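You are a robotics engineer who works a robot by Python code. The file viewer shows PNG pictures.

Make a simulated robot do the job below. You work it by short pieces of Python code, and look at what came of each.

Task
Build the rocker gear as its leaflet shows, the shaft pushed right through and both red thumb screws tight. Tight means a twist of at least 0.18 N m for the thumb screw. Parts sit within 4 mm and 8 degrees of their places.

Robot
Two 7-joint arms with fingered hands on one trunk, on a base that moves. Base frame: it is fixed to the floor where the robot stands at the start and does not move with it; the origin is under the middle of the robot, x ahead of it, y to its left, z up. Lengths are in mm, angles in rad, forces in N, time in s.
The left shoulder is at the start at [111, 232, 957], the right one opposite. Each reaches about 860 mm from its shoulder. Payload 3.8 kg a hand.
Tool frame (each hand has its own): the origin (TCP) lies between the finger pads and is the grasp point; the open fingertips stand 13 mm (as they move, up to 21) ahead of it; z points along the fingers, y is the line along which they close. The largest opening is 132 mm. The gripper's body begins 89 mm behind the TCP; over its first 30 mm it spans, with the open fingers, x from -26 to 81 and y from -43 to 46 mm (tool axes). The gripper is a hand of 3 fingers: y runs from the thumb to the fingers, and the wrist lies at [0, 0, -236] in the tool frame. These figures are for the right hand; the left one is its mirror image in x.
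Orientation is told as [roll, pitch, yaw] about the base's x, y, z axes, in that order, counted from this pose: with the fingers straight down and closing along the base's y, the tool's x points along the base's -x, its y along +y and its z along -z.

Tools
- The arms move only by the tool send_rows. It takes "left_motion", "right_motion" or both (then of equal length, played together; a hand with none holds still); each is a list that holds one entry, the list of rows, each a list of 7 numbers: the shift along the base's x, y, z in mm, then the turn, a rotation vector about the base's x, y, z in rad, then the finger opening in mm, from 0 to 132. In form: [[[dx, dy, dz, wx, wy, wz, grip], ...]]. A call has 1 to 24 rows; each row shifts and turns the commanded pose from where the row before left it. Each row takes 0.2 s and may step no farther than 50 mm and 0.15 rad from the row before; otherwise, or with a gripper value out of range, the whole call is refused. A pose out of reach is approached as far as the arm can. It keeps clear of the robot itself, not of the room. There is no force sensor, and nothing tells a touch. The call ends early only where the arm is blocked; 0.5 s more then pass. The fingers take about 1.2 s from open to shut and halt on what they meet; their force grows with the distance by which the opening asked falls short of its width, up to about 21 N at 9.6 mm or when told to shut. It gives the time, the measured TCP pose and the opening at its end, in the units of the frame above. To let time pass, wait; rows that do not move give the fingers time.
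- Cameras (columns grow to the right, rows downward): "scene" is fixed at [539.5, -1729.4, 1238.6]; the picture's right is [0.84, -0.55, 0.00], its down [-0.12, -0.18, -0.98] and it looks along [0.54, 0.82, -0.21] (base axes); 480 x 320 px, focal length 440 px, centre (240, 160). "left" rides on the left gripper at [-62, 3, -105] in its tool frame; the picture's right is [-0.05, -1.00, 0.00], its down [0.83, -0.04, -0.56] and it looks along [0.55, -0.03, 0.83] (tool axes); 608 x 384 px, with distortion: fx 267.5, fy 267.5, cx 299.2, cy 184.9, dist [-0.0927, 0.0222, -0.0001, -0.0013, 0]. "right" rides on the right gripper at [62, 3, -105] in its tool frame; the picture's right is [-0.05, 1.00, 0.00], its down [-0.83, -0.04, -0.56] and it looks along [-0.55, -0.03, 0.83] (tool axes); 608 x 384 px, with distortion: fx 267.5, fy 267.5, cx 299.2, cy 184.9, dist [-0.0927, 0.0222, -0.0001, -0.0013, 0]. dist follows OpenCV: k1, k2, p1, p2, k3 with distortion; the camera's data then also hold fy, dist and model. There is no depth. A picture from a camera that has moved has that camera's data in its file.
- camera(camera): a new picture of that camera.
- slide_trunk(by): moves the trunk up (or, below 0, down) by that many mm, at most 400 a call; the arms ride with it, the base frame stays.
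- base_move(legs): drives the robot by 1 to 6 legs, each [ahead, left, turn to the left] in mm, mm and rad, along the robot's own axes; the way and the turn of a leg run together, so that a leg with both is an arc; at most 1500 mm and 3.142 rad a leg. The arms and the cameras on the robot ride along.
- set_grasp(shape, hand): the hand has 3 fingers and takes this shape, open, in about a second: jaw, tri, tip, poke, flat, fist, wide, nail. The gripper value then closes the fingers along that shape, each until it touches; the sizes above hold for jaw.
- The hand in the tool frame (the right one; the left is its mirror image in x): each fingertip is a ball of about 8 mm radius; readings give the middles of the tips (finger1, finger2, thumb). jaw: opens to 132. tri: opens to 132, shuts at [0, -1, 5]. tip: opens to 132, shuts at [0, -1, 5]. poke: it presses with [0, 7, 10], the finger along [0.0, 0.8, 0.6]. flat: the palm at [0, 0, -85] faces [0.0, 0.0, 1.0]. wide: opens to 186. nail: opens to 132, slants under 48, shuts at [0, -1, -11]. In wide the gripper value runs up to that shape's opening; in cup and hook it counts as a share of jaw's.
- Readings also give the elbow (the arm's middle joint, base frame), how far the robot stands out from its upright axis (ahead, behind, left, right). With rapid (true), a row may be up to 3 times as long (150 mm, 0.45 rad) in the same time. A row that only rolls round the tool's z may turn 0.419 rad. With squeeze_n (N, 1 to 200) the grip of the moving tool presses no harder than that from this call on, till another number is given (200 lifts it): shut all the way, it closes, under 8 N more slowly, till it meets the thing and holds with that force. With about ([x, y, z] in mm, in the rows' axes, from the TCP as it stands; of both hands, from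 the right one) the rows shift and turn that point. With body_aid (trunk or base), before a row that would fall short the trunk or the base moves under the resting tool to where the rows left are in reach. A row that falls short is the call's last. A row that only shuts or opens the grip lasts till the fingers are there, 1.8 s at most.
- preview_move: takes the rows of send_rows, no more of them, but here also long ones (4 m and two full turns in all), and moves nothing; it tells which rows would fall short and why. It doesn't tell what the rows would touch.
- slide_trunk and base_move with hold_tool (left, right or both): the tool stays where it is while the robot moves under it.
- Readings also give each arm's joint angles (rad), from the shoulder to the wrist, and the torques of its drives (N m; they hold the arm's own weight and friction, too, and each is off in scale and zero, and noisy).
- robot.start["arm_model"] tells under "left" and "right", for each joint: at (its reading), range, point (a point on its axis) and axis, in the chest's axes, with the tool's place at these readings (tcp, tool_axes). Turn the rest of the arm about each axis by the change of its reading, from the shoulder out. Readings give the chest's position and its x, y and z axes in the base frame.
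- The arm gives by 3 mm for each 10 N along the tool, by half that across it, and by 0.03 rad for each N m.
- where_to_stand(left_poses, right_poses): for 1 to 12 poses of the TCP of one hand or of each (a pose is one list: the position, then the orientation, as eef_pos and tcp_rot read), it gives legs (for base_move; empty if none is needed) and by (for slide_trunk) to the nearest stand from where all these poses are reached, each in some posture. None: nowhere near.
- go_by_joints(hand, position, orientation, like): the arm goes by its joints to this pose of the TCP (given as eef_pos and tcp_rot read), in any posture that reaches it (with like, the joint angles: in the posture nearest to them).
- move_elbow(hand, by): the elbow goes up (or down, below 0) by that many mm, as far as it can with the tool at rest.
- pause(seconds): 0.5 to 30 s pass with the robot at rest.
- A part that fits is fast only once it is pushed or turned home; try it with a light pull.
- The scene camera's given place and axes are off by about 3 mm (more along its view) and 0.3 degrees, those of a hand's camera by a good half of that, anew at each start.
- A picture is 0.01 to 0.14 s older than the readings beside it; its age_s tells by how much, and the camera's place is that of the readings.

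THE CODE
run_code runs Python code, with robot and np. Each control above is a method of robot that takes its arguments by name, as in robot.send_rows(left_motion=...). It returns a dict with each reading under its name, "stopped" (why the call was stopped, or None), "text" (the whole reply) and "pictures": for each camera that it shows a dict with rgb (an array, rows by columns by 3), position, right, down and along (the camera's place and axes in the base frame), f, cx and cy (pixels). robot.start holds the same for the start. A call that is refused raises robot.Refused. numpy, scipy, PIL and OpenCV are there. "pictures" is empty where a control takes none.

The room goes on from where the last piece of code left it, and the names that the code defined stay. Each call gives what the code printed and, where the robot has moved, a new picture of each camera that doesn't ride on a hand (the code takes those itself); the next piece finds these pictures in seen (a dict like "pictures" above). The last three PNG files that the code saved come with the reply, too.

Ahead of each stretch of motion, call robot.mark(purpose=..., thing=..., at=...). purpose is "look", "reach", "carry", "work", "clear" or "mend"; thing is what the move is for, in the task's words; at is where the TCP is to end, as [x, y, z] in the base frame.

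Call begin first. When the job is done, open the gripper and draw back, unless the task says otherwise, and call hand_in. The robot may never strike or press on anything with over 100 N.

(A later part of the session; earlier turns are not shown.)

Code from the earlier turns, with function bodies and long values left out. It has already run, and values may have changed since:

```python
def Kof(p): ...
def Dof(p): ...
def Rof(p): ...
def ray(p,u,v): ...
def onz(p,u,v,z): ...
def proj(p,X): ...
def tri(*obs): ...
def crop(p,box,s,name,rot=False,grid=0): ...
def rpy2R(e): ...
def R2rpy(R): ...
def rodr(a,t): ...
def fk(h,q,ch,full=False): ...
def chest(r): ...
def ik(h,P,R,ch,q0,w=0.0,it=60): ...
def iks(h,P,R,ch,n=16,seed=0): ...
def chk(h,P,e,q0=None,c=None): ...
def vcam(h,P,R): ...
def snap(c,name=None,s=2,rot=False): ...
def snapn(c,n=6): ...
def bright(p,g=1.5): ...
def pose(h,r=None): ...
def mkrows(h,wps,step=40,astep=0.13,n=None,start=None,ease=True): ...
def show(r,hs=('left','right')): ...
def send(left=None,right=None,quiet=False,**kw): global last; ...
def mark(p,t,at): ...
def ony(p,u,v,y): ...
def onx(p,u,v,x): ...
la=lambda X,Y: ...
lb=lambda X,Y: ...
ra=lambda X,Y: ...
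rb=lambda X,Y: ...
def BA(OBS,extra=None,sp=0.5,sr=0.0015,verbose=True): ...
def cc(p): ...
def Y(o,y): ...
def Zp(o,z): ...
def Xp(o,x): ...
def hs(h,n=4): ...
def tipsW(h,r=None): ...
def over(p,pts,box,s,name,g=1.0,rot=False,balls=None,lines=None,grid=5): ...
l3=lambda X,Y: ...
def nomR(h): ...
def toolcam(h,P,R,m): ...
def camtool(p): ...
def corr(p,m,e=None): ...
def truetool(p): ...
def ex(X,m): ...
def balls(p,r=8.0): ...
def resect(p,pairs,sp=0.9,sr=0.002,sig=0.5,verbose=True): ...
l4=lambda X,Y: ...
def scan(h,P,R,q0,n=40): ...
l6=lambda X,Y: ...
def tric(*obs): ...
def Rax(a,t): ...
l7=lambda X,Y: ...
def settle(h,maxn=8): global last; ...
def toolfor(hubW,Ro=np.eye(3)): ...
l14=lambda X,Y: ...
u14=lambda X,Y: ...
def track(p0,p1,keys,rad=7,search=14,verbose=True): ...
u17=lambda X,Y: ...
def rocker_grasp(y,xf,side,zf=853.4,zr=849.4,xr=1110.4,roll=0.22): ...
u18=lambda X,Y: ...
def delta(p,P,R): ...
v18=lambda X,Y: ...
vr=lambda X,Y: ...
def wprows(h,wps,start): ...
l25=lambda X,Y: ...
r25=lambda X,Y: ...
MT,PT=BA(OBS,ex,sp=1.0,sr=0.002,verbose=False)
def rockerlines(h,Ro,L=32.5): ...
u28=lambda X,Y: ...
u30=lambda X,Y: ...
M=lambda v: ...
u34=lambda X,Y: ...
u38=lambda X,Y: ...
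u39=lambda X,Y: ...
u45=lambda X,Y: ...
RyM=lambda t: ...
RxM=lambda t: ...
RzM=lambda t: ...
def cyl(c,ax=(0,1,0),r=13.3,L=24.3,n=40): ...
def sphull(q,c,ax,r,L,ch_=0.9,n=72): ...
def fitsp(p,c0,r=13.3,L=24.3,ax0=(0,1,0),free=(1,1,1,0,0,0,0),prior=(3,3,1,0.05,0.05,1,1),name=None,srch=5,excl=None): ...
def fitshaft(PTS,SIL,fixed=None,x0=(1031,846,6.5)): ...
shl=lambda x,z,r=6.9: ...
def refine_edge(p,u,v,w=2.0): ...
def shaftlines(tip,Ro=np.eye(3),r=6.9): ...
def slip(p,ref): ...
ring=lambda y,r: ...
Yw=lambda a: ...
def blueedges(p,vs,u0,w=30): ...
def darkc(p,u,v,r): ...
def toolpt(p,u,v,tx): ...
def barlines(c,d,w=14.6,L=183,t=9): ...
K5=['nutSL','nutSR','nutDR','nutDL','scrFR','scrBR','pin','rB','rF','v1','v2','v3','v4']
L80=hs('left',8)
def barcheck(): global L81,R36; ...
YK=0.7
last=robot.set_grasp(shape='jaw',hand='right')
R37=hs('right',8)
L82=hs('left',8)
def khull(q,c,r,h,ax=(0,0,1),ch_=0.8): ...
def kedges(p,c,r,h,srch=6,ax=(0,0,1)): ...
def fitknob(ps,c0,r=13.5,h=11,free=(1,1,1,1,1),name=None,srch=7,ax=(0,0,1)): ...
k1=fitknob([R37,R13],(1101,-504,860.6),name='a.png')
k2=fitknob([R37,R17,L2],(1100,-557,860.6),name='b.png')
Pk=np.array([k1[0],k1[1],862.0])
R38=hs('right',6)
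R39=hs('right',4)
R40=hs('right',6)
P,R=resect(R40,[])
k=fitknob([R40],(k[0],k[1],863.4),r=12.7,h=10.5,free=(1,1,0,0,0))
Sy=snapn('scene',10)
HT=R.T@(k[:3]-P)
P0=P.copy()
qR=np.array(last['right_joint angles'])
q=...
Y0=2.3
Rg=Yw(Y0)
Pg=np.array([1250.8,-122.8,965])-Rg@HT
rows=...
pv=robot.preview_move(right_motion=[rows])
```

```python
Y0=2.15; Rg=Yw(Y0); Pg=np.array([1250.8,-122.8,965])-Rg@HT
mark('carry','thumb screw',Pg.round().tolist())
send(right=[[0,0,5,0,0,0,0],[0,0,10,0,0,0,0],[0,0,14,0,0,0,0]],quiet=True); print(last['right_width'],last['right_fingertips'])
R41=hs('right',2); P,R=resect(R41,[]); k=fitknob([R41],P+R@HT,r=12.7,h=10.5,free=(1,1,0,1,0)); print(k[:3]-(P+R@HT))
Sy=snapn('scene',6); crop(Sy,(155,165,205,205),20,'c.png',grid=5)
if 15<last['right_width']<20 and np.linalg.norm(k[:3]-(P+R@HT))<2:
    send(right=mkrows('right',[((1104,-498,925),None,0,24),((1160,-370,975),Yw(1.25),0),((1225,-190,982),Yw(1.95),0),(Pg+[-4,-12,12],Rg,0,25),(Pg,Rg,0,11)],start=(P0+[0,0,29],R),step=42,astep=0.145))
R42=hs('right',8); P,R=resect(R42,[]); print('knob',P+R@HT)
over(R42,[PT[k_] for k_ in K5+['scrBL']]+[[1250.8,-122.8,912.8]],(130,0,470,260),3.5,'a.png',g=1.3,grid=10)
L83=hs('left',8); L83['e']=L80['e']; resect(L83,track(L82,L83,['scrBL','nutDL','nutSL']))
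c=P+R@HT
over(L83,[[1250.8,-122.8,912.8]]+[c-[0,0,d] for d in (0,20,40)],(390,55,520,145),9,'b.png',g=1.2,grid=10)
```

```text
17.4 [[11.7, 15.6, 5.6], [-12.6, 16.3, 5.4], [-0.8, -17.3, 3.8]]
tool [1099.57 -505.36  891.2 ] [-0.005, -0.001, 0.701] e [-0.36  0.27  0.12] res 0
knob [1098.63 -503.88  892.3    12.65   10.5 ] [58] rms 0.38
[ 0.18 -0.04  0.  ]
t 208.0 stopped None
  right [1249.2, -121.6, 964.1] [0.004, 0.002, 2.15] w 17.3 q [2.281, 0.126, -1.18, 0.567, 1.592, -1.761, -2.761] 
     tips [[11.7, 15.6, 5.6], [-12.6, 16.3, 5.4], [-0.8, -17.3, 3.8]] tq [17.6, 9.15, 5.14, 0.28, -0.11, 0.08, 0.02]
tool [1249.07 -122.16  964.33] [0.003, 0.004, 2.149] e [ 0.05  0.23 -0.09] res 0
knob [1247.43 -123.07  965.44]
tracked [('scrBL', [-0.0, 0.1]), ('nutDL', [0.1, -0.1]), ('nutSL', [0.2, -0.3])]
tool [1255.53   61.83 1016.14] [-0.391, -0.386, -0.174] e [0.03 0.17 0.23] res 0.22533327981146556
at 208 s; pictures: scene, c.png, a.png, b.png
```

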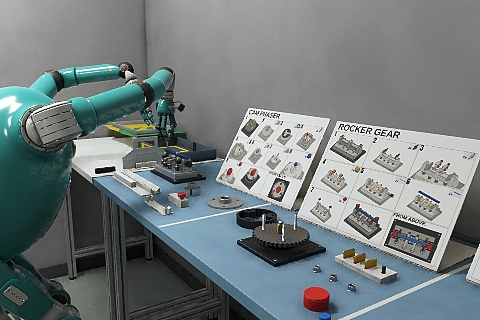

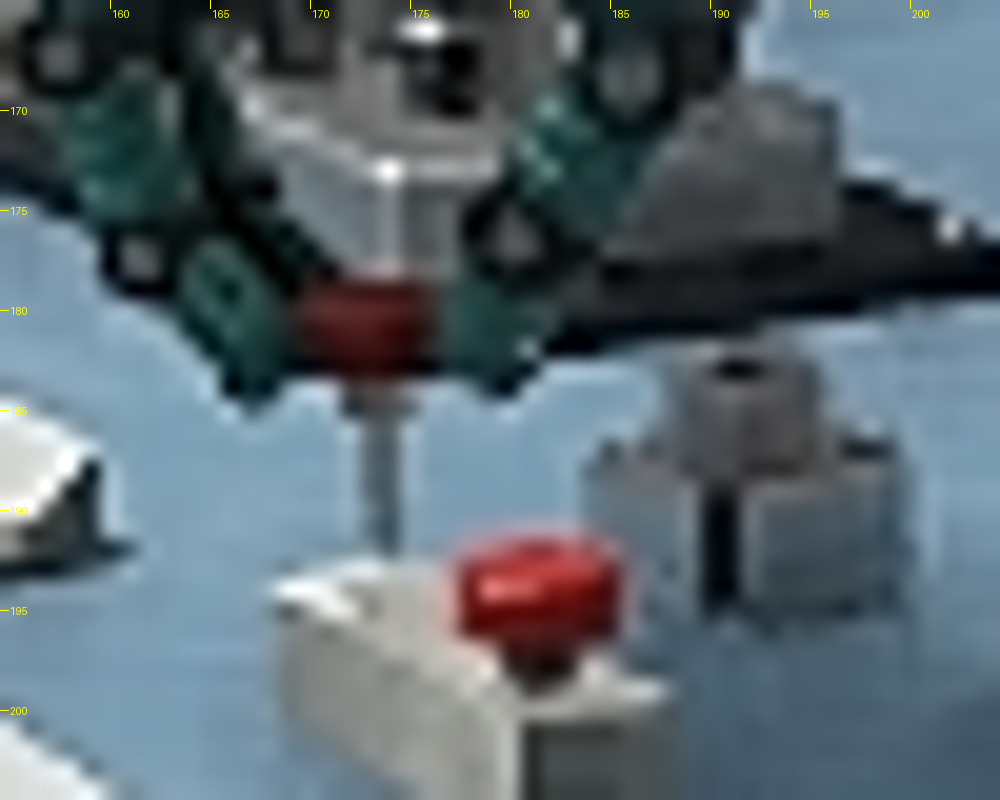

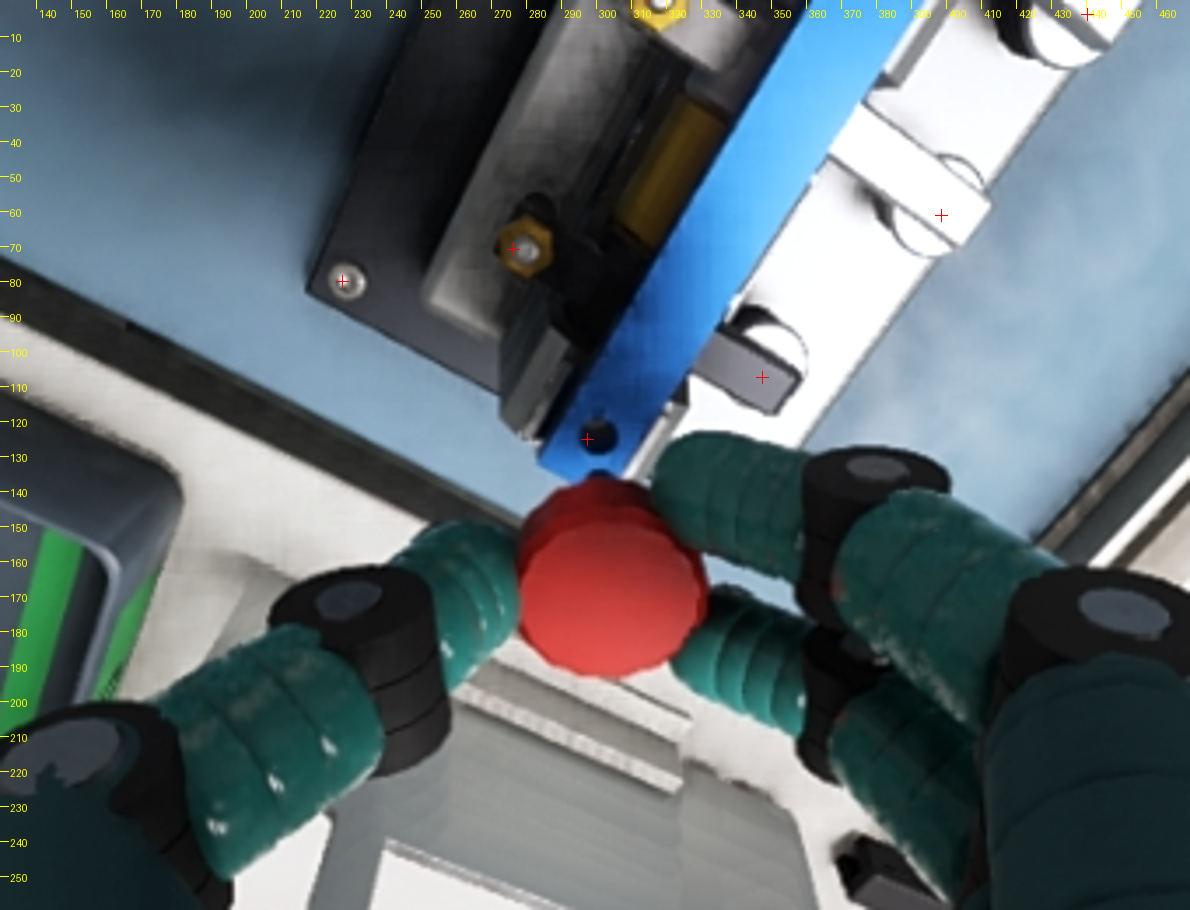

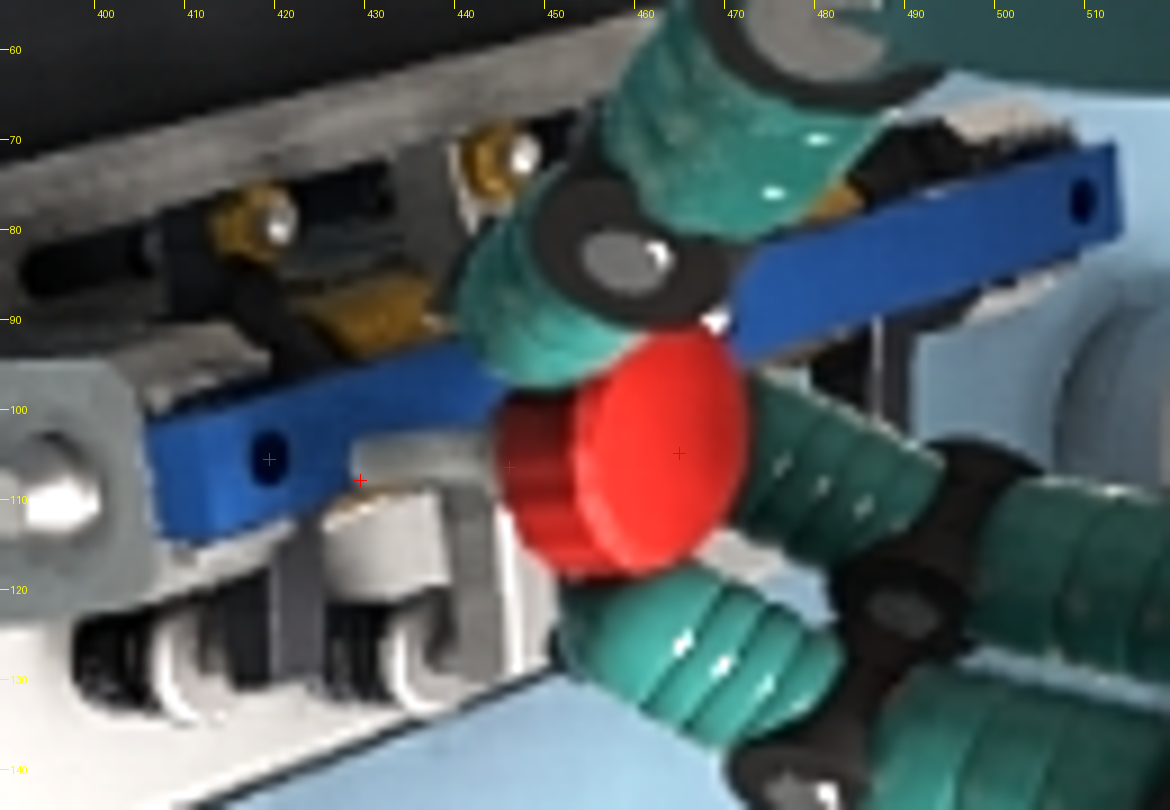

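```python
hb=darkc(R42,301.1,124.3,7.5); print(hb)
PT['bL']=np.array([1250.9,-122.75,912.8]); PT['bR']=np.array([1251.0,-287.1,912.8])
prs=[(PT['scrBL'],(229.1,80.3)),(PT['nutDL'],(280,71.1)),(PT['bL'],hb)]
P,R=resect(R42,prs); print(np.round(proj(cc(R42),np.array([a for a,b in prs]))-[b for a,b in prs],1)); print('knob by hand',P+R@HT)
k=fitknob([R42,L83],P+R@HT,r=12.7,h=10.5,free=(1,1,1,0,1))
over(R42,[PT['bL']],(275,110,330,160),18,'a.png',g=1.6,grid=5)
over(L83,[PT['bL']],(410,85,480,125),16,'b.png',g=1.3,grid=5,lines=cyl(k[:3]-[0,0,k[4]/2],(0,0,1),12.7,k[4])+cyl(k[:3]-[0,0,30],(0,0,1),2.9,20))
```

```text
(np.float64(300.8883135897777), np.float64(123.89618439149915))
tool [1250.33 -120.95  964.57] [0.003, 0.005, 2.149] e [1.32 1.44 0.15] res 0.8184335943514753
[[ 0.8 -0.3]
 [-0.4 -0.5]
 [-0.6  0.8]]
knob by hand [1248.7  -121.87  965.68]
knob [1248.46 -121.65  966.02   12.7    10.8 ] [60, 26] rms 0.75
at 208 s; pictures: a.png, b.png
```

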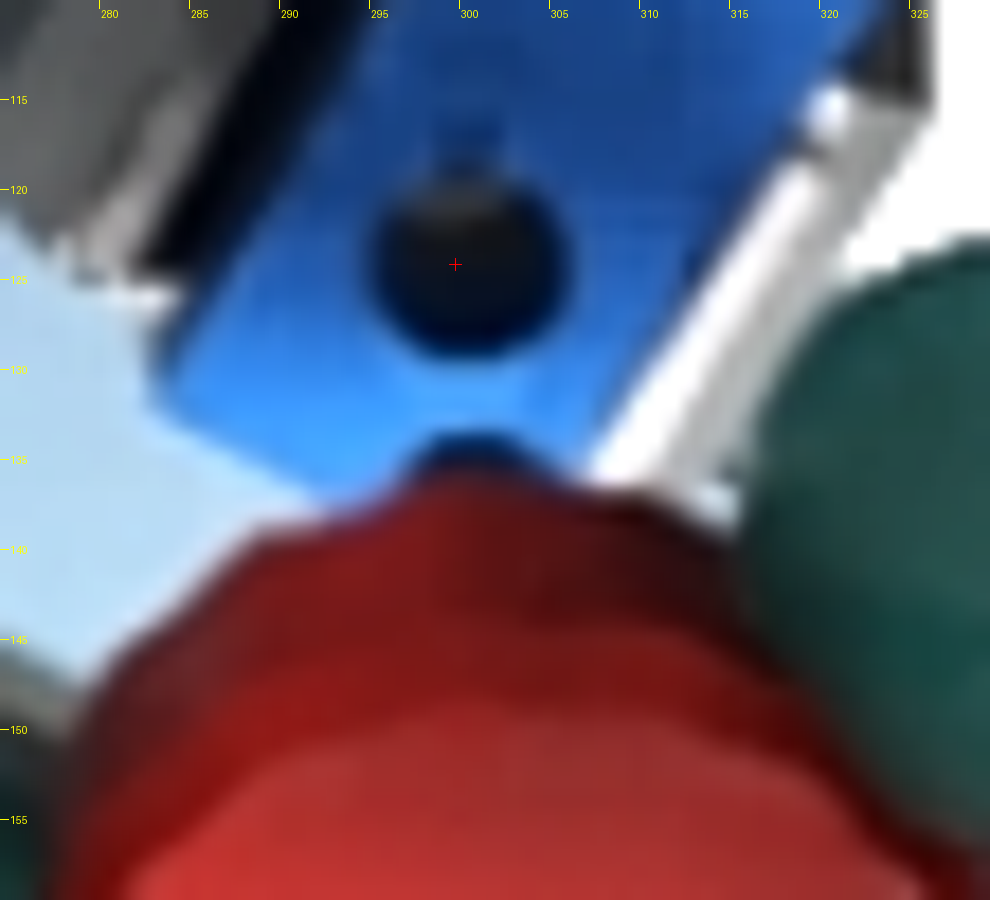

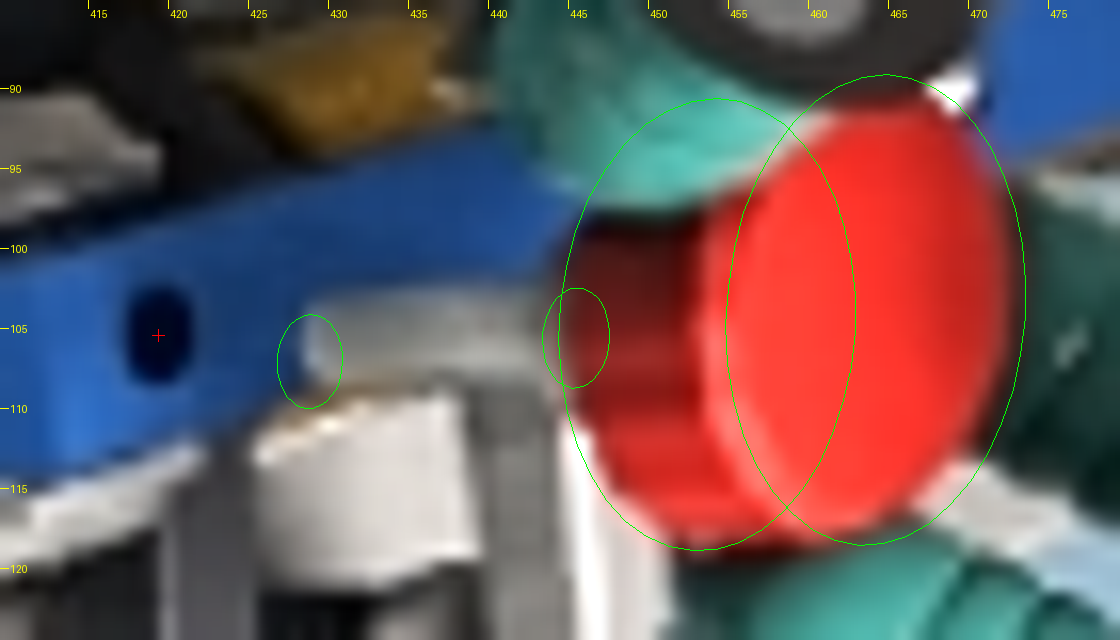

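```python
tp=tric((L83,430.9,106.6),(R42,301.3,138.1)); print(tp, 'knob top L',tric((L83,463.3,104.6),(R42,303.6,170.3)))
print('hole by left',Zp((L83,*darkc(L83,419.5,105.8,4.6)),912.8),'tri hole',tric((L83,*darkc(L83,419.5,105.8,4.6)),(R42,*hb)))
TT=R.T@(tp[0]-P); print('tip in tool',TT,'knob in tool',HT)
print('side view of the shank',Y((L83,442,105.7),tp[0][1]),Y((L83,432,106.5),tp[0][1]))
```

```text
(array([1249.41, -121.22,  928.49]), [0.0, 0.0]) knob top L (array([1248.57, -121.5 ,  964.46]), [0.0, 0.0])
hole by left [1251.04 -123.37  912.8 ] tri hole (array([1250.95, -123.39,  912.8 ]), [0.1, 0.1])
tip in tool [-0.44  0.8  36.08] knob in tool [-0.12  1.87 -1.11]
side view of the shank [1249.28 -121.22  941.89] [1249.4  -121.22  929.87]
at 208 s; pictures: none, as the robot has not moved
```

```python
PT['bL']=np.array([1250.95,-123.35,912.8]); resect(R42,[(PT['scrBL'],(229.1,80.3)),(PT['nutDL'],(280,71.1)),(PT['bL'],hb)]); P,R=truetool(R42)
tp=tric((L83,430.9,106.6),(R42,301.3,138.1)); TT=R.T@(tp[0]-P); d=PT['bL']-tp[0]; print(tp,TT,d)
send(right=[[d[0]*0.8,d[1]*0.7,-6,0,0,0,0],[0,0,-6.5,0,0,0,0]])
R43=hs('right',8); resect(R43,[],verbose=False); P,R=resect(R43,track(R42,R43,['scrBL','nutDL','v1'])); tip=P+R@TT; print('tip',tip,PT['bL']-tip)
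L84=hs('left',8); L84['e']=L80['e']; resect(L84,track(L83,L84,['scrBL','nutDL']))
over(R43,[PT['bL'],tip],(275,110,330,160),16,'a.png',g=1.6,grid=5)
over(L84,[PT['bL'],tip],(405,85,475,125),16,'b.png',g=1.3,grid=5)
```

```text
tool [1250.31 -121.13  964.33] [0.003, 0.004, 2.15] e [ 1.3   1.26 -0.09] res 0.6286526841796558
(array([1249.39, -121.42,  928.31]), [0.0, 0.0]) [-0.42  0.81 36.02] [  1.56  -1.93 -15.51]
t 209.0 stopped None
  right [1252.6, -122.8, 950.5] [0.003, 0.002, 2.148] w 17.3 q [2.253, 0.133, -1.183, 0.592, 1.58, -1.742, -2.752] 
     tips [[11.7, 15.6, 5.6], [-12.6, 16.3, 5.4], [-0.8, -17.3, 3.8]] tq [18.13, 7.34, 5.39, 0.02, 0.0, -0.04, -0.01]
tracked [('scrBL', [0.9, 0.0]), ('nutDL', [1.4, -0.1]), ('v1', [1.6, 0.2])]
tool [1252.6  -122.75  951.17] [0.002, 0.002, 2.149] e [ 0.94  0.63 -0.67] res 0.2876882896313191
tip [1251.68 -122.95  915.15] [-0.73 -0.4  -2.35]
tracked [('scrBL', [0.1, -0.1]), ('nutDL', [0.2, -0.2])]
tool [1255.48   61.67 1016.23] [-0.391, -0.386, -0.174] e [-0.02  0.2   0.23] res 0.08446820250540554
at 209 s; pictures: scene, a.png, b.png
```

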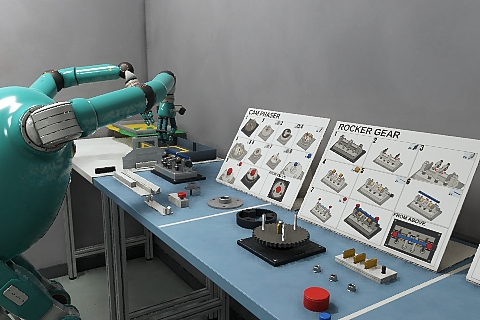

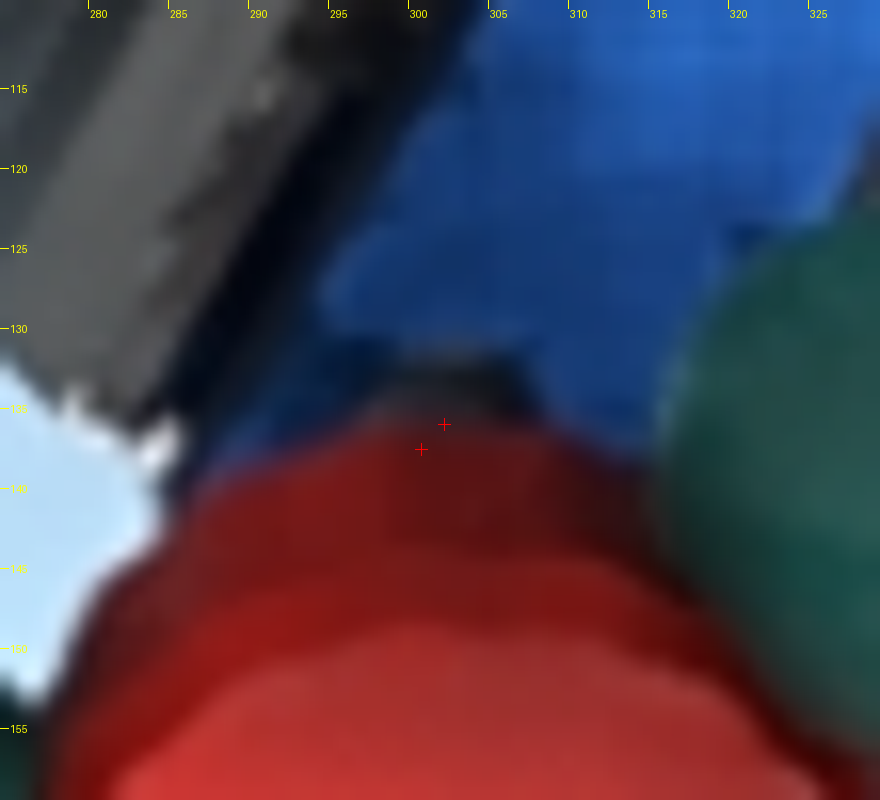

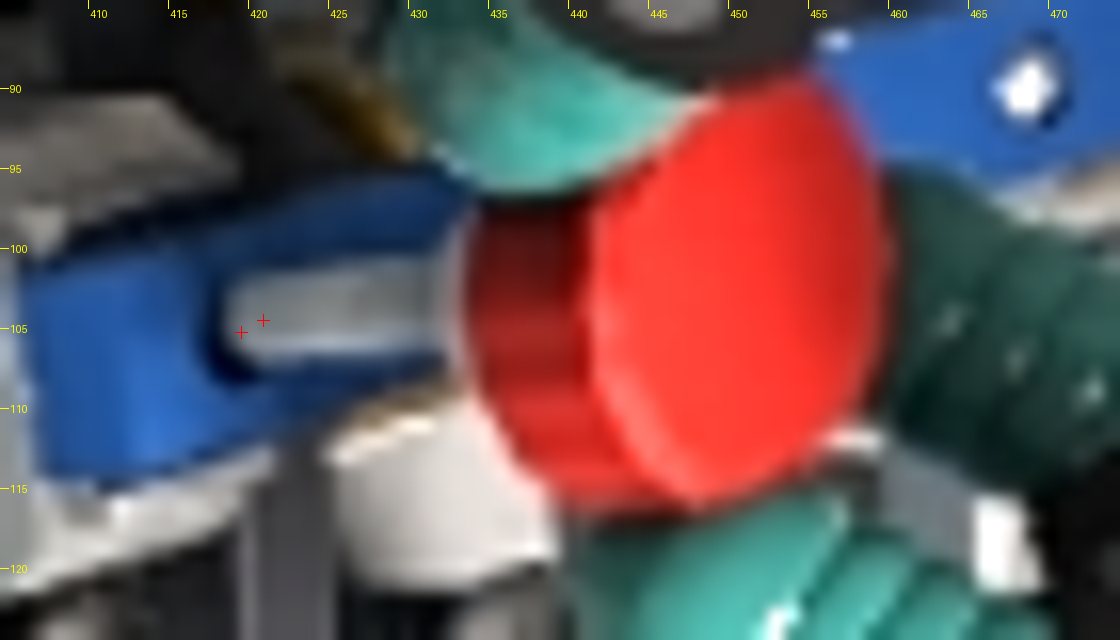

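```python
def scheck(keys,show=True,box=(405,80,475,125)):
    global Rl_,Ll_
    Rn=hs('right',5); resect(Rn,[],verbose=False); pr=track(Rl_,Rn,keys,verbose=False); P,R=resect(Rn,pr,verbose=False); Rl_=Rn if len(pr)>=2 else Rl_
    k=fitknob([Rn],P+R@HT,r=12.7,h=10.5,free=(1,1,0,0,0)); 
    Ln=hs('left',6); Ln['e']=L80['e']; resect(Ln,track(L83,Ln,['scrBL','nutDL'],verbose=False),verbose=False); Ll_=Ln
    print('t',last['time'],'TCP',P.round(1),len(pr),'yaw',last['right_tcp_rot'],'knob shift in tool',(R.T@(k[:3]-P)-HT).round(2),'tq',last['right_joint torques'],'tips',last['right_fingertips'])
    if show:
        over(Rn,None,(200,60,400,230),5.5,'a.png',g=1.5,grid=10)
        over(Ln,[P+R@HT],box,16,'b.png',g=1.3,grid=5)
    return P,R
Rl_=R43; KL_=['scrBL','nutDL','v1']
mark('carry','thumb screw',[1251,-123,936])
send(right=[[-0.5,-0.2,-2,0,0,0,0],[0,0,-4,0,0,0,0]],quiet=True); P,R=scheck(KL_)
```

```text
knob [1250.85 -123.05  945.69   12.7    10.5 ] [59] rms 0.82
t 209.7 TCP [1252.5 -122.4  944.6] 3 yaw [0.004, 0.002, 2.148] knob shift in tool [-0.22 -0.13 -0.  ] tq [17.36, 7.51, 5.36, -0.09, -0.07, 0.03, -0.04] tips [[12.6, 14.8, 4.9], [-12.6, 16.3, 5.4], [-0.8, -17.3, 3.8]]
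at 210 s; pictures: scene, a.png, b.png
```

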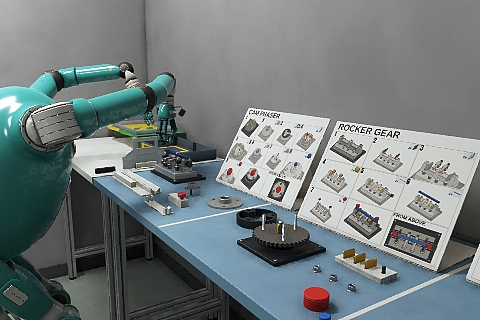

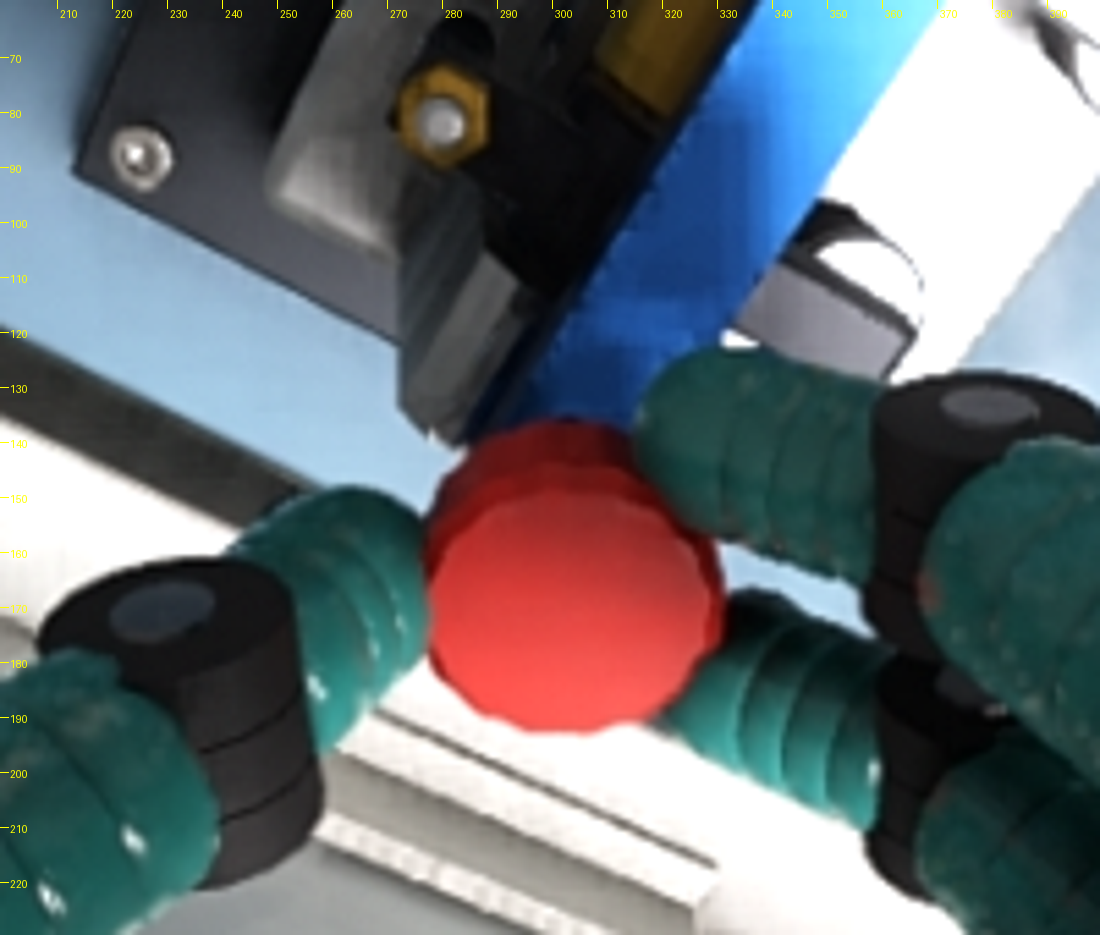

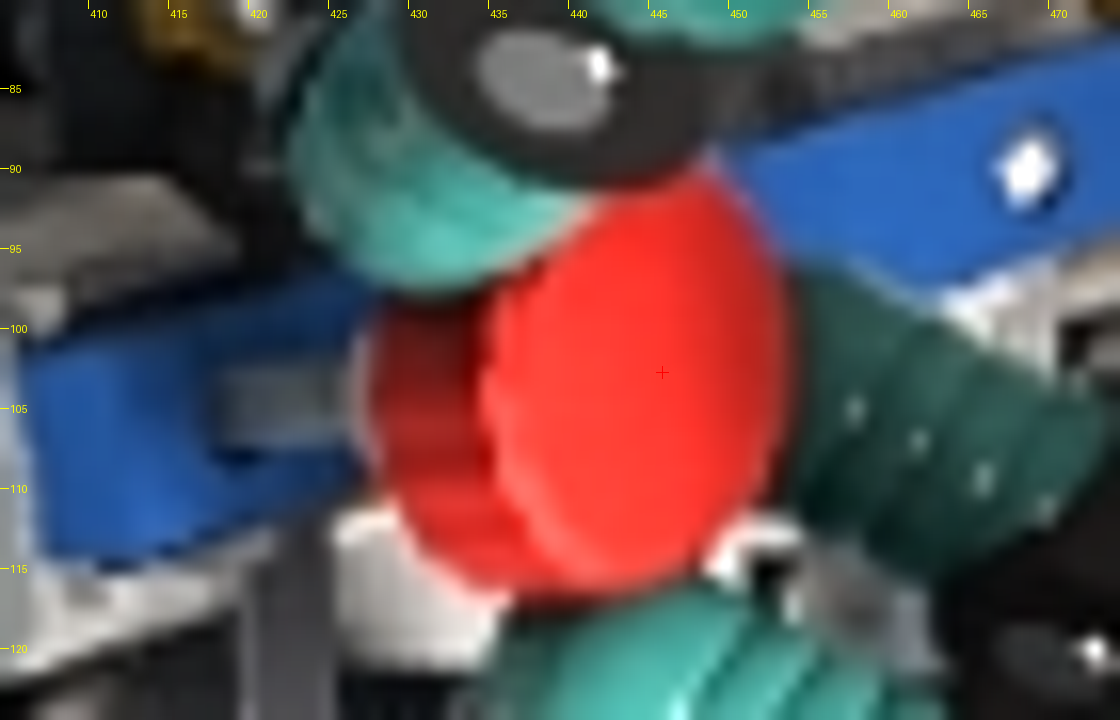

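```python
send(right=[[-0.3,0,-4.5,0,0,0,0],[0,0,-4,0,0,0,0]],quiet=True); P,R=scheck(KL_,show=False)
for i in range(3):
    tq=last['right_joint torques']
    if tq[0]<16.2: break
    z0=P[2]; send(right=[[0,0,-2,0,0,0,0]],quiet=True); P,R=scheck(KL_,show=False)
    if z0-P[2]<1.1: break
P,R=scheck(KL_)
```

```text
knob [1250.72 -123.76  937.57   12.7    10.5 ] [58] rms 0.96
t 210.5 TCP [1252.4 -123.3  936.5] 2 yaw [0.003, 0.0, 2.148] knob shift in tool [-0.45 -0.2  -0.  ] tq [17.42, 7.55, 5.36, 0.05, -0.15, -0.26, 0.01] tips [[12.6, 14.8, 4.9], [-12.6, 16.3, 5.4], [-0.8, -17.3, 3.8]]
knob [1250.53 -123.27  936.04   12.7    10.5 ] [58] rms 0.94
t 211.1 TCP [1252.1 -122.9  934.9] 3 yaw [0.004, 0.0, 2.148] knob shift in tool [-0.39 -0.37 -0.  ] tq [18.17, 8.26, 5.4, -0.09, -0.27, -0.35, 0.02] tips [[12.6, 14.8, 4.9], [-12.6, 16.3, 5.4], [-0.8, -17.3, 3.8]]
knob [1250.39 -123.14  935.45   12.7    10.5 ] [59] rms 0.93
t 211.4 TCP [1252.  -122.7  934.3] 3 yaw [0.0, 0.002, 2.148] knob shift in tool [-0.39 -0.34 -0.  ] tq [16.27, 8.3, 5.17, 0.32, -0.14, 0.0, 0.02] tips [[12.6, 14.8, 4.9], [-12.6, 16.3, 5.4], [-0.8, -17.3, 3.8]]
knob [1250.35 -123.17  935.42   12.7    10.5 ] [59] rms 0.93
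t 211.4 TCP [1251.9 -122.8  934.3] 3 yaw [0.0, 0.002, 2.148] knob shift in tool [-0.39 -0.35 -0.  ] tq [16.27, 8.3, 5.17, 0.32, -0.14, 0.0, 0.02] tips [[12.6, 14.8, 4.9], [-12.6, 16.3, 5.4], [-0.8, -17.3, 3.8]]
at 211 s; pictures: scene, a.png, b.png
```

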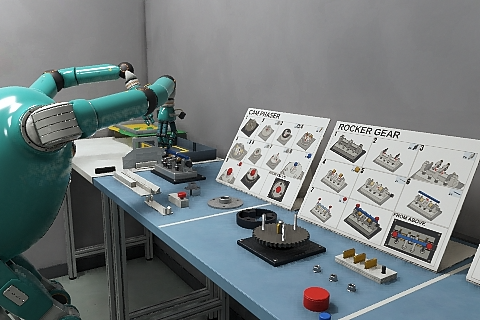

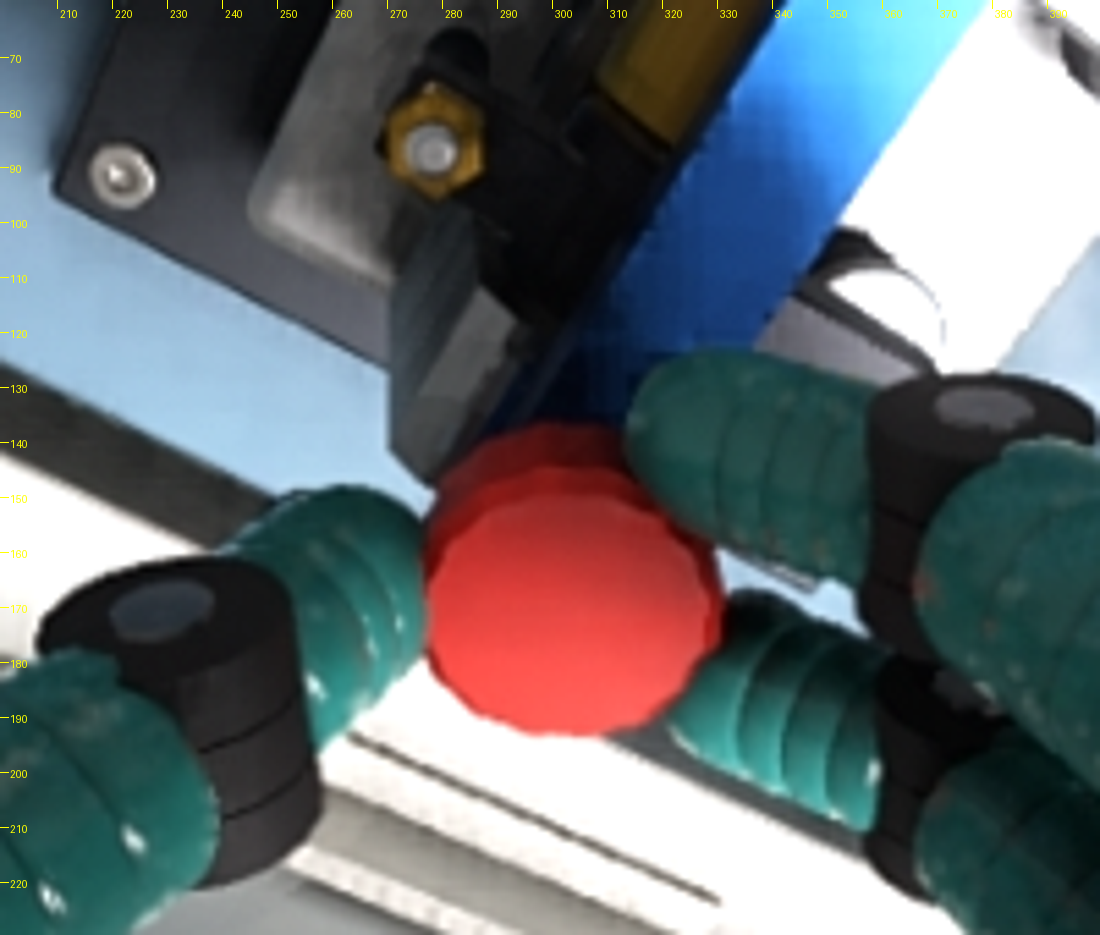

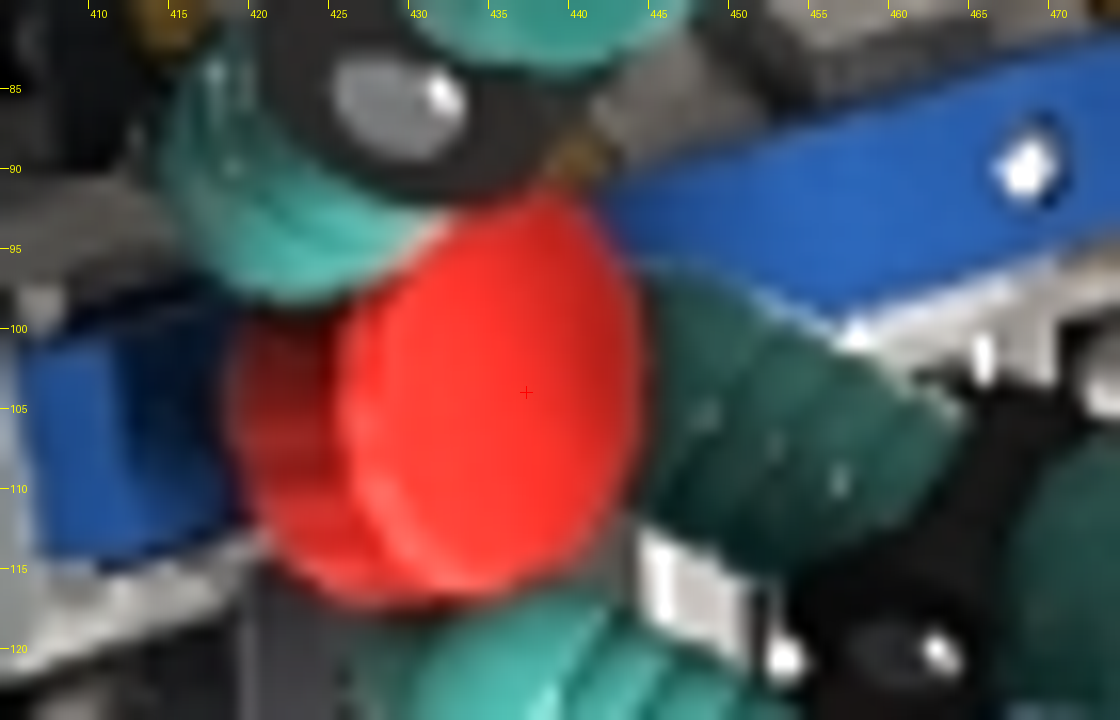

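```python
def roll(ang,g=0,about=None,stepa=0.40,**kw):
    n=int(np.ceil(abs(ang)/stepa-1e-9)); rows=[[0,0,0,0,0,ang/n,g]]*n
    if about is not None: kw['about']=[float(a) for a in about]
    return send(right=rows,quiet=True,**kw)
KT=np.array([-0.4,1.5,0])
mark('work','thumb screw',[1251,-123,930])
try:
    roll(-1.6,about=R@KT)
except robot.Refused as e: print('refused',e)
print(last['stopped'],last['time'],last['right_eef_pos'],last['right_tcp_rot'],last['right_joint angles'],last['right_joint torques'],last['right_fingertips'])
Rn=hs('right',6); P,R=resect(Rn,[]); k=fitknob([Rn],P+R@HT,r=12.7,h=10.5,free=(1,1,0,0,0)); print(R.T@(k[:3]-P))
over(Rn,[PT[k_] for k_ in K5+['scrBL']],(150,20,450,250),3.8,'a.png',g=1.5,grid=10)
Ln=hs('left',6); Ln['e']=Ll_['e']; resect(Ln,track(L83,Ln,['scrBL','nutDL'])); over(Ln,[P+R@HT],(405,80,475,125),16,'b.png',g=1.3,grid=5)
```

```text
None 212.7 [1250.5, -125.2, 933.4] [0.002, 0.004, 0.548] [2.236, 0.168, -1.237, 0.67, 1.623, -1.703, -1.114] [16.18, 8.76, 4.88, -0.77, -0.73, 0.27, 0.02] [[12.6, 14.8, 4.9], [-12.6, 16.3, 5.4], [-0.8, -17.3, 3.8]]
tool [1249.84 -125.23  933.85] [0.002, 0.004, 0.549] e [ 0.27  0.01 -0.19] res 0
knob [1249.33 -123.69  934.96   12.7    10.5 ] [53] rms 0.69
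[-0.37  1.58 -1.11]
tracked [('scrBL', [-0.4, 0.5]), ('nutDL', [-0.4, 0.3])]
tool [1255.11   62.14 1016.89] [-0.392, -0.388, -0.174] e [ 0.08 -0.11  0.3 ] res 0.19178043518206778
at 213 s; pictures: scene, a.png, b.png
```

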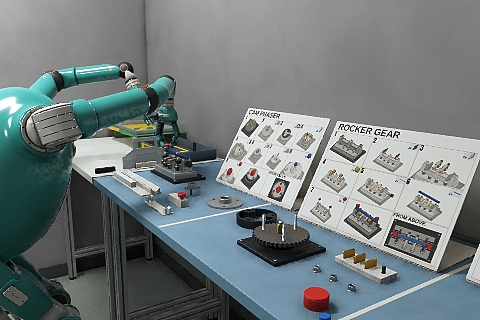

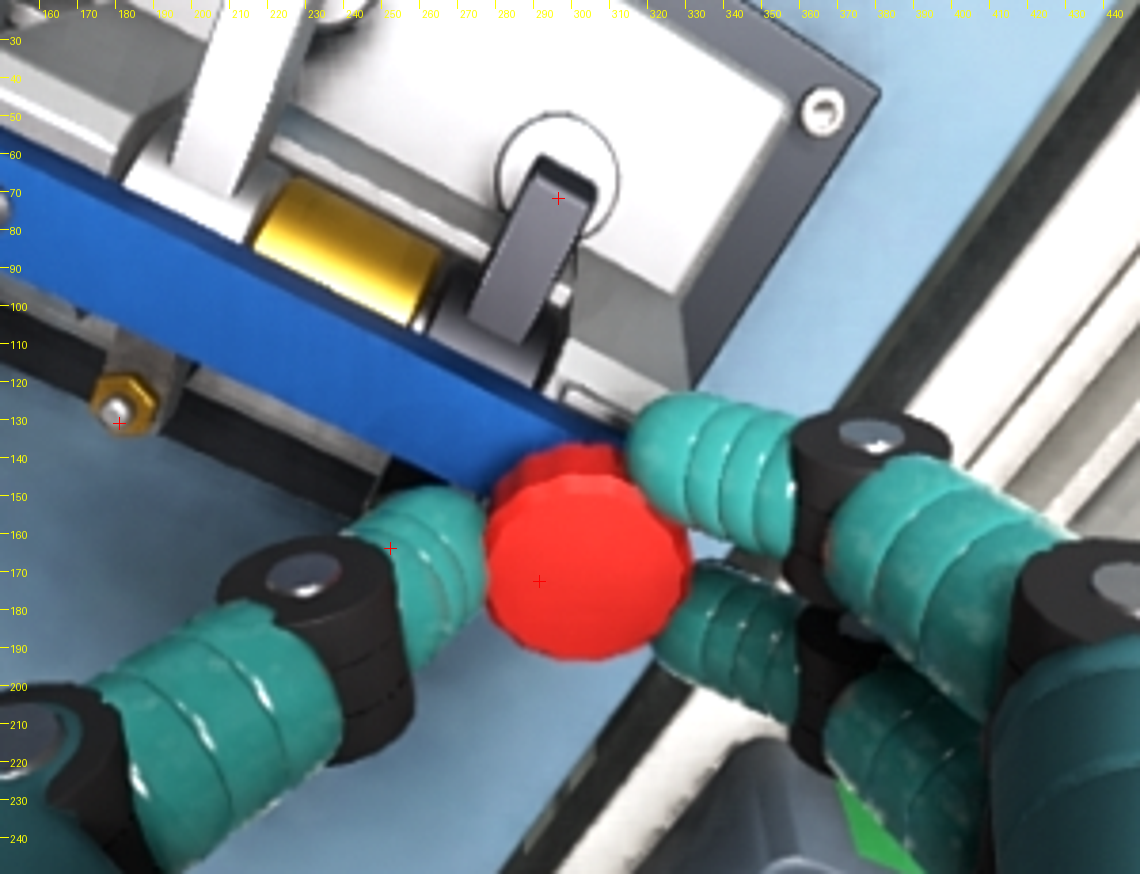

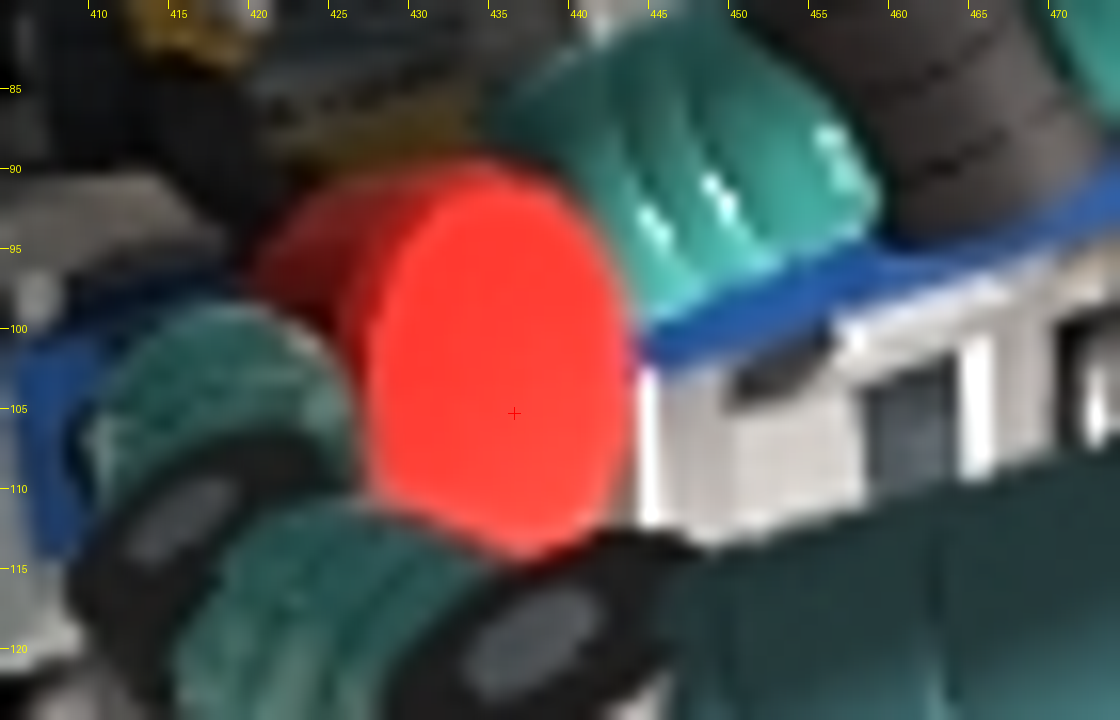

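```python
def knobz(c0,show=True,box=(405,80,475,125),keys=('scrBL','nutDL'),tag=''):
    Ln=hs('left',8); Ln['e']=L80['e']; resect(Ln,track(L83,Ln,list(keys),verbose=False),verbose=False)
    k=fitknob([Ln],c0,r=12.7,h=10.8,free=(0,0,1,0,0),srch=4)
    if show: over(Ln,[k[:3]],box,16,'b.png',g=1.3,grid=5,lines=cyl(k[:3]-[0,0,5.4],(0,0,1),12.7,10.8))
    return k[2],Ln
kL=np.array([1250.95,-123.2,934.5])
print('before',fitknob([Ll_],kL,r=12.7,h=10.8,free=(0,0,1,0,0),srch=4),fitknob([Ln],kL,r=12.7,h=10.8,free=(0,0,1,0,0),srch=4))
rows=[[0,0,0,0,0,-0.385,0]]*10
pv=robot.preview_move(right_motion=[rows]); print(pv['text'][:200]); assert 'every row' in pv['text']
roll(-3.85,about=R@KT)
print(last['stopped'],last['time'],last['right_eef_pos'],last['right_tcp_rot'],last['right_joint angles'],last['right_joint torques'],last['right_fingertips'])
Rn=hs('right',6); P,R=resect(Rn,[]); k=fitknob([Rn],P+R@HT,r=12.7,h=10.5,free=(1,1,0,0,0)); print(R.T@(k[:3]-P))
over(Rn,[PT[k_] for k_ in K5+['scrBL']],(150,20,450,250),3.8,'a.png',g=1.5,grid=10)
z,Ln=knobz(kL)
```

```text
knob [1250.95 -123.2   934.14   12.7    10.8 ] [24] rms 0.84
knob [1250.95 -123.2   934.56   12.7    10.8 ] [21] rms 0.95
before [1250.95 -123.2   934.14   12.7    10.8 ] [1250.95 -123.2   934.56   12.7    10.8 ]
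every row is in reach
right fingertips at the last pose, as now bent (base frame): [[1260.0, -141.0, 927.0], [1236.0, -140.0, 927.0], [1254.0, -108.0, 928.0]]
None 215.0 [1251.7, -121.5, 931.7] [0.003, -0.001, 2.98] [2.236, 0.143, -1.25, 0.63, 1.627, -1.696, 2.721] [16.22, 8.37, 4.22, -0.36, -0.32, -0.94, 0.04] [[12.2, 14.0, 5.0], [-12.6, 16.3, 5.4], [-0.2, -17.4, 3.6]]
tool [1250.46 -121.5   932.72] [0.004, -0.001, 2.979] e [ 0.51 -0.   -0.42] res 0
knob [1249.33 -122.57  933.84   12.7    10.5 ] [56] rms 1.13
[-0.94  1.24 -1.11]
knob [1250.95 -123.2   934.5    12.7    10.8 ] [0] rms 0.00
at 215 s; pictures: scene, a.png, b.png
```

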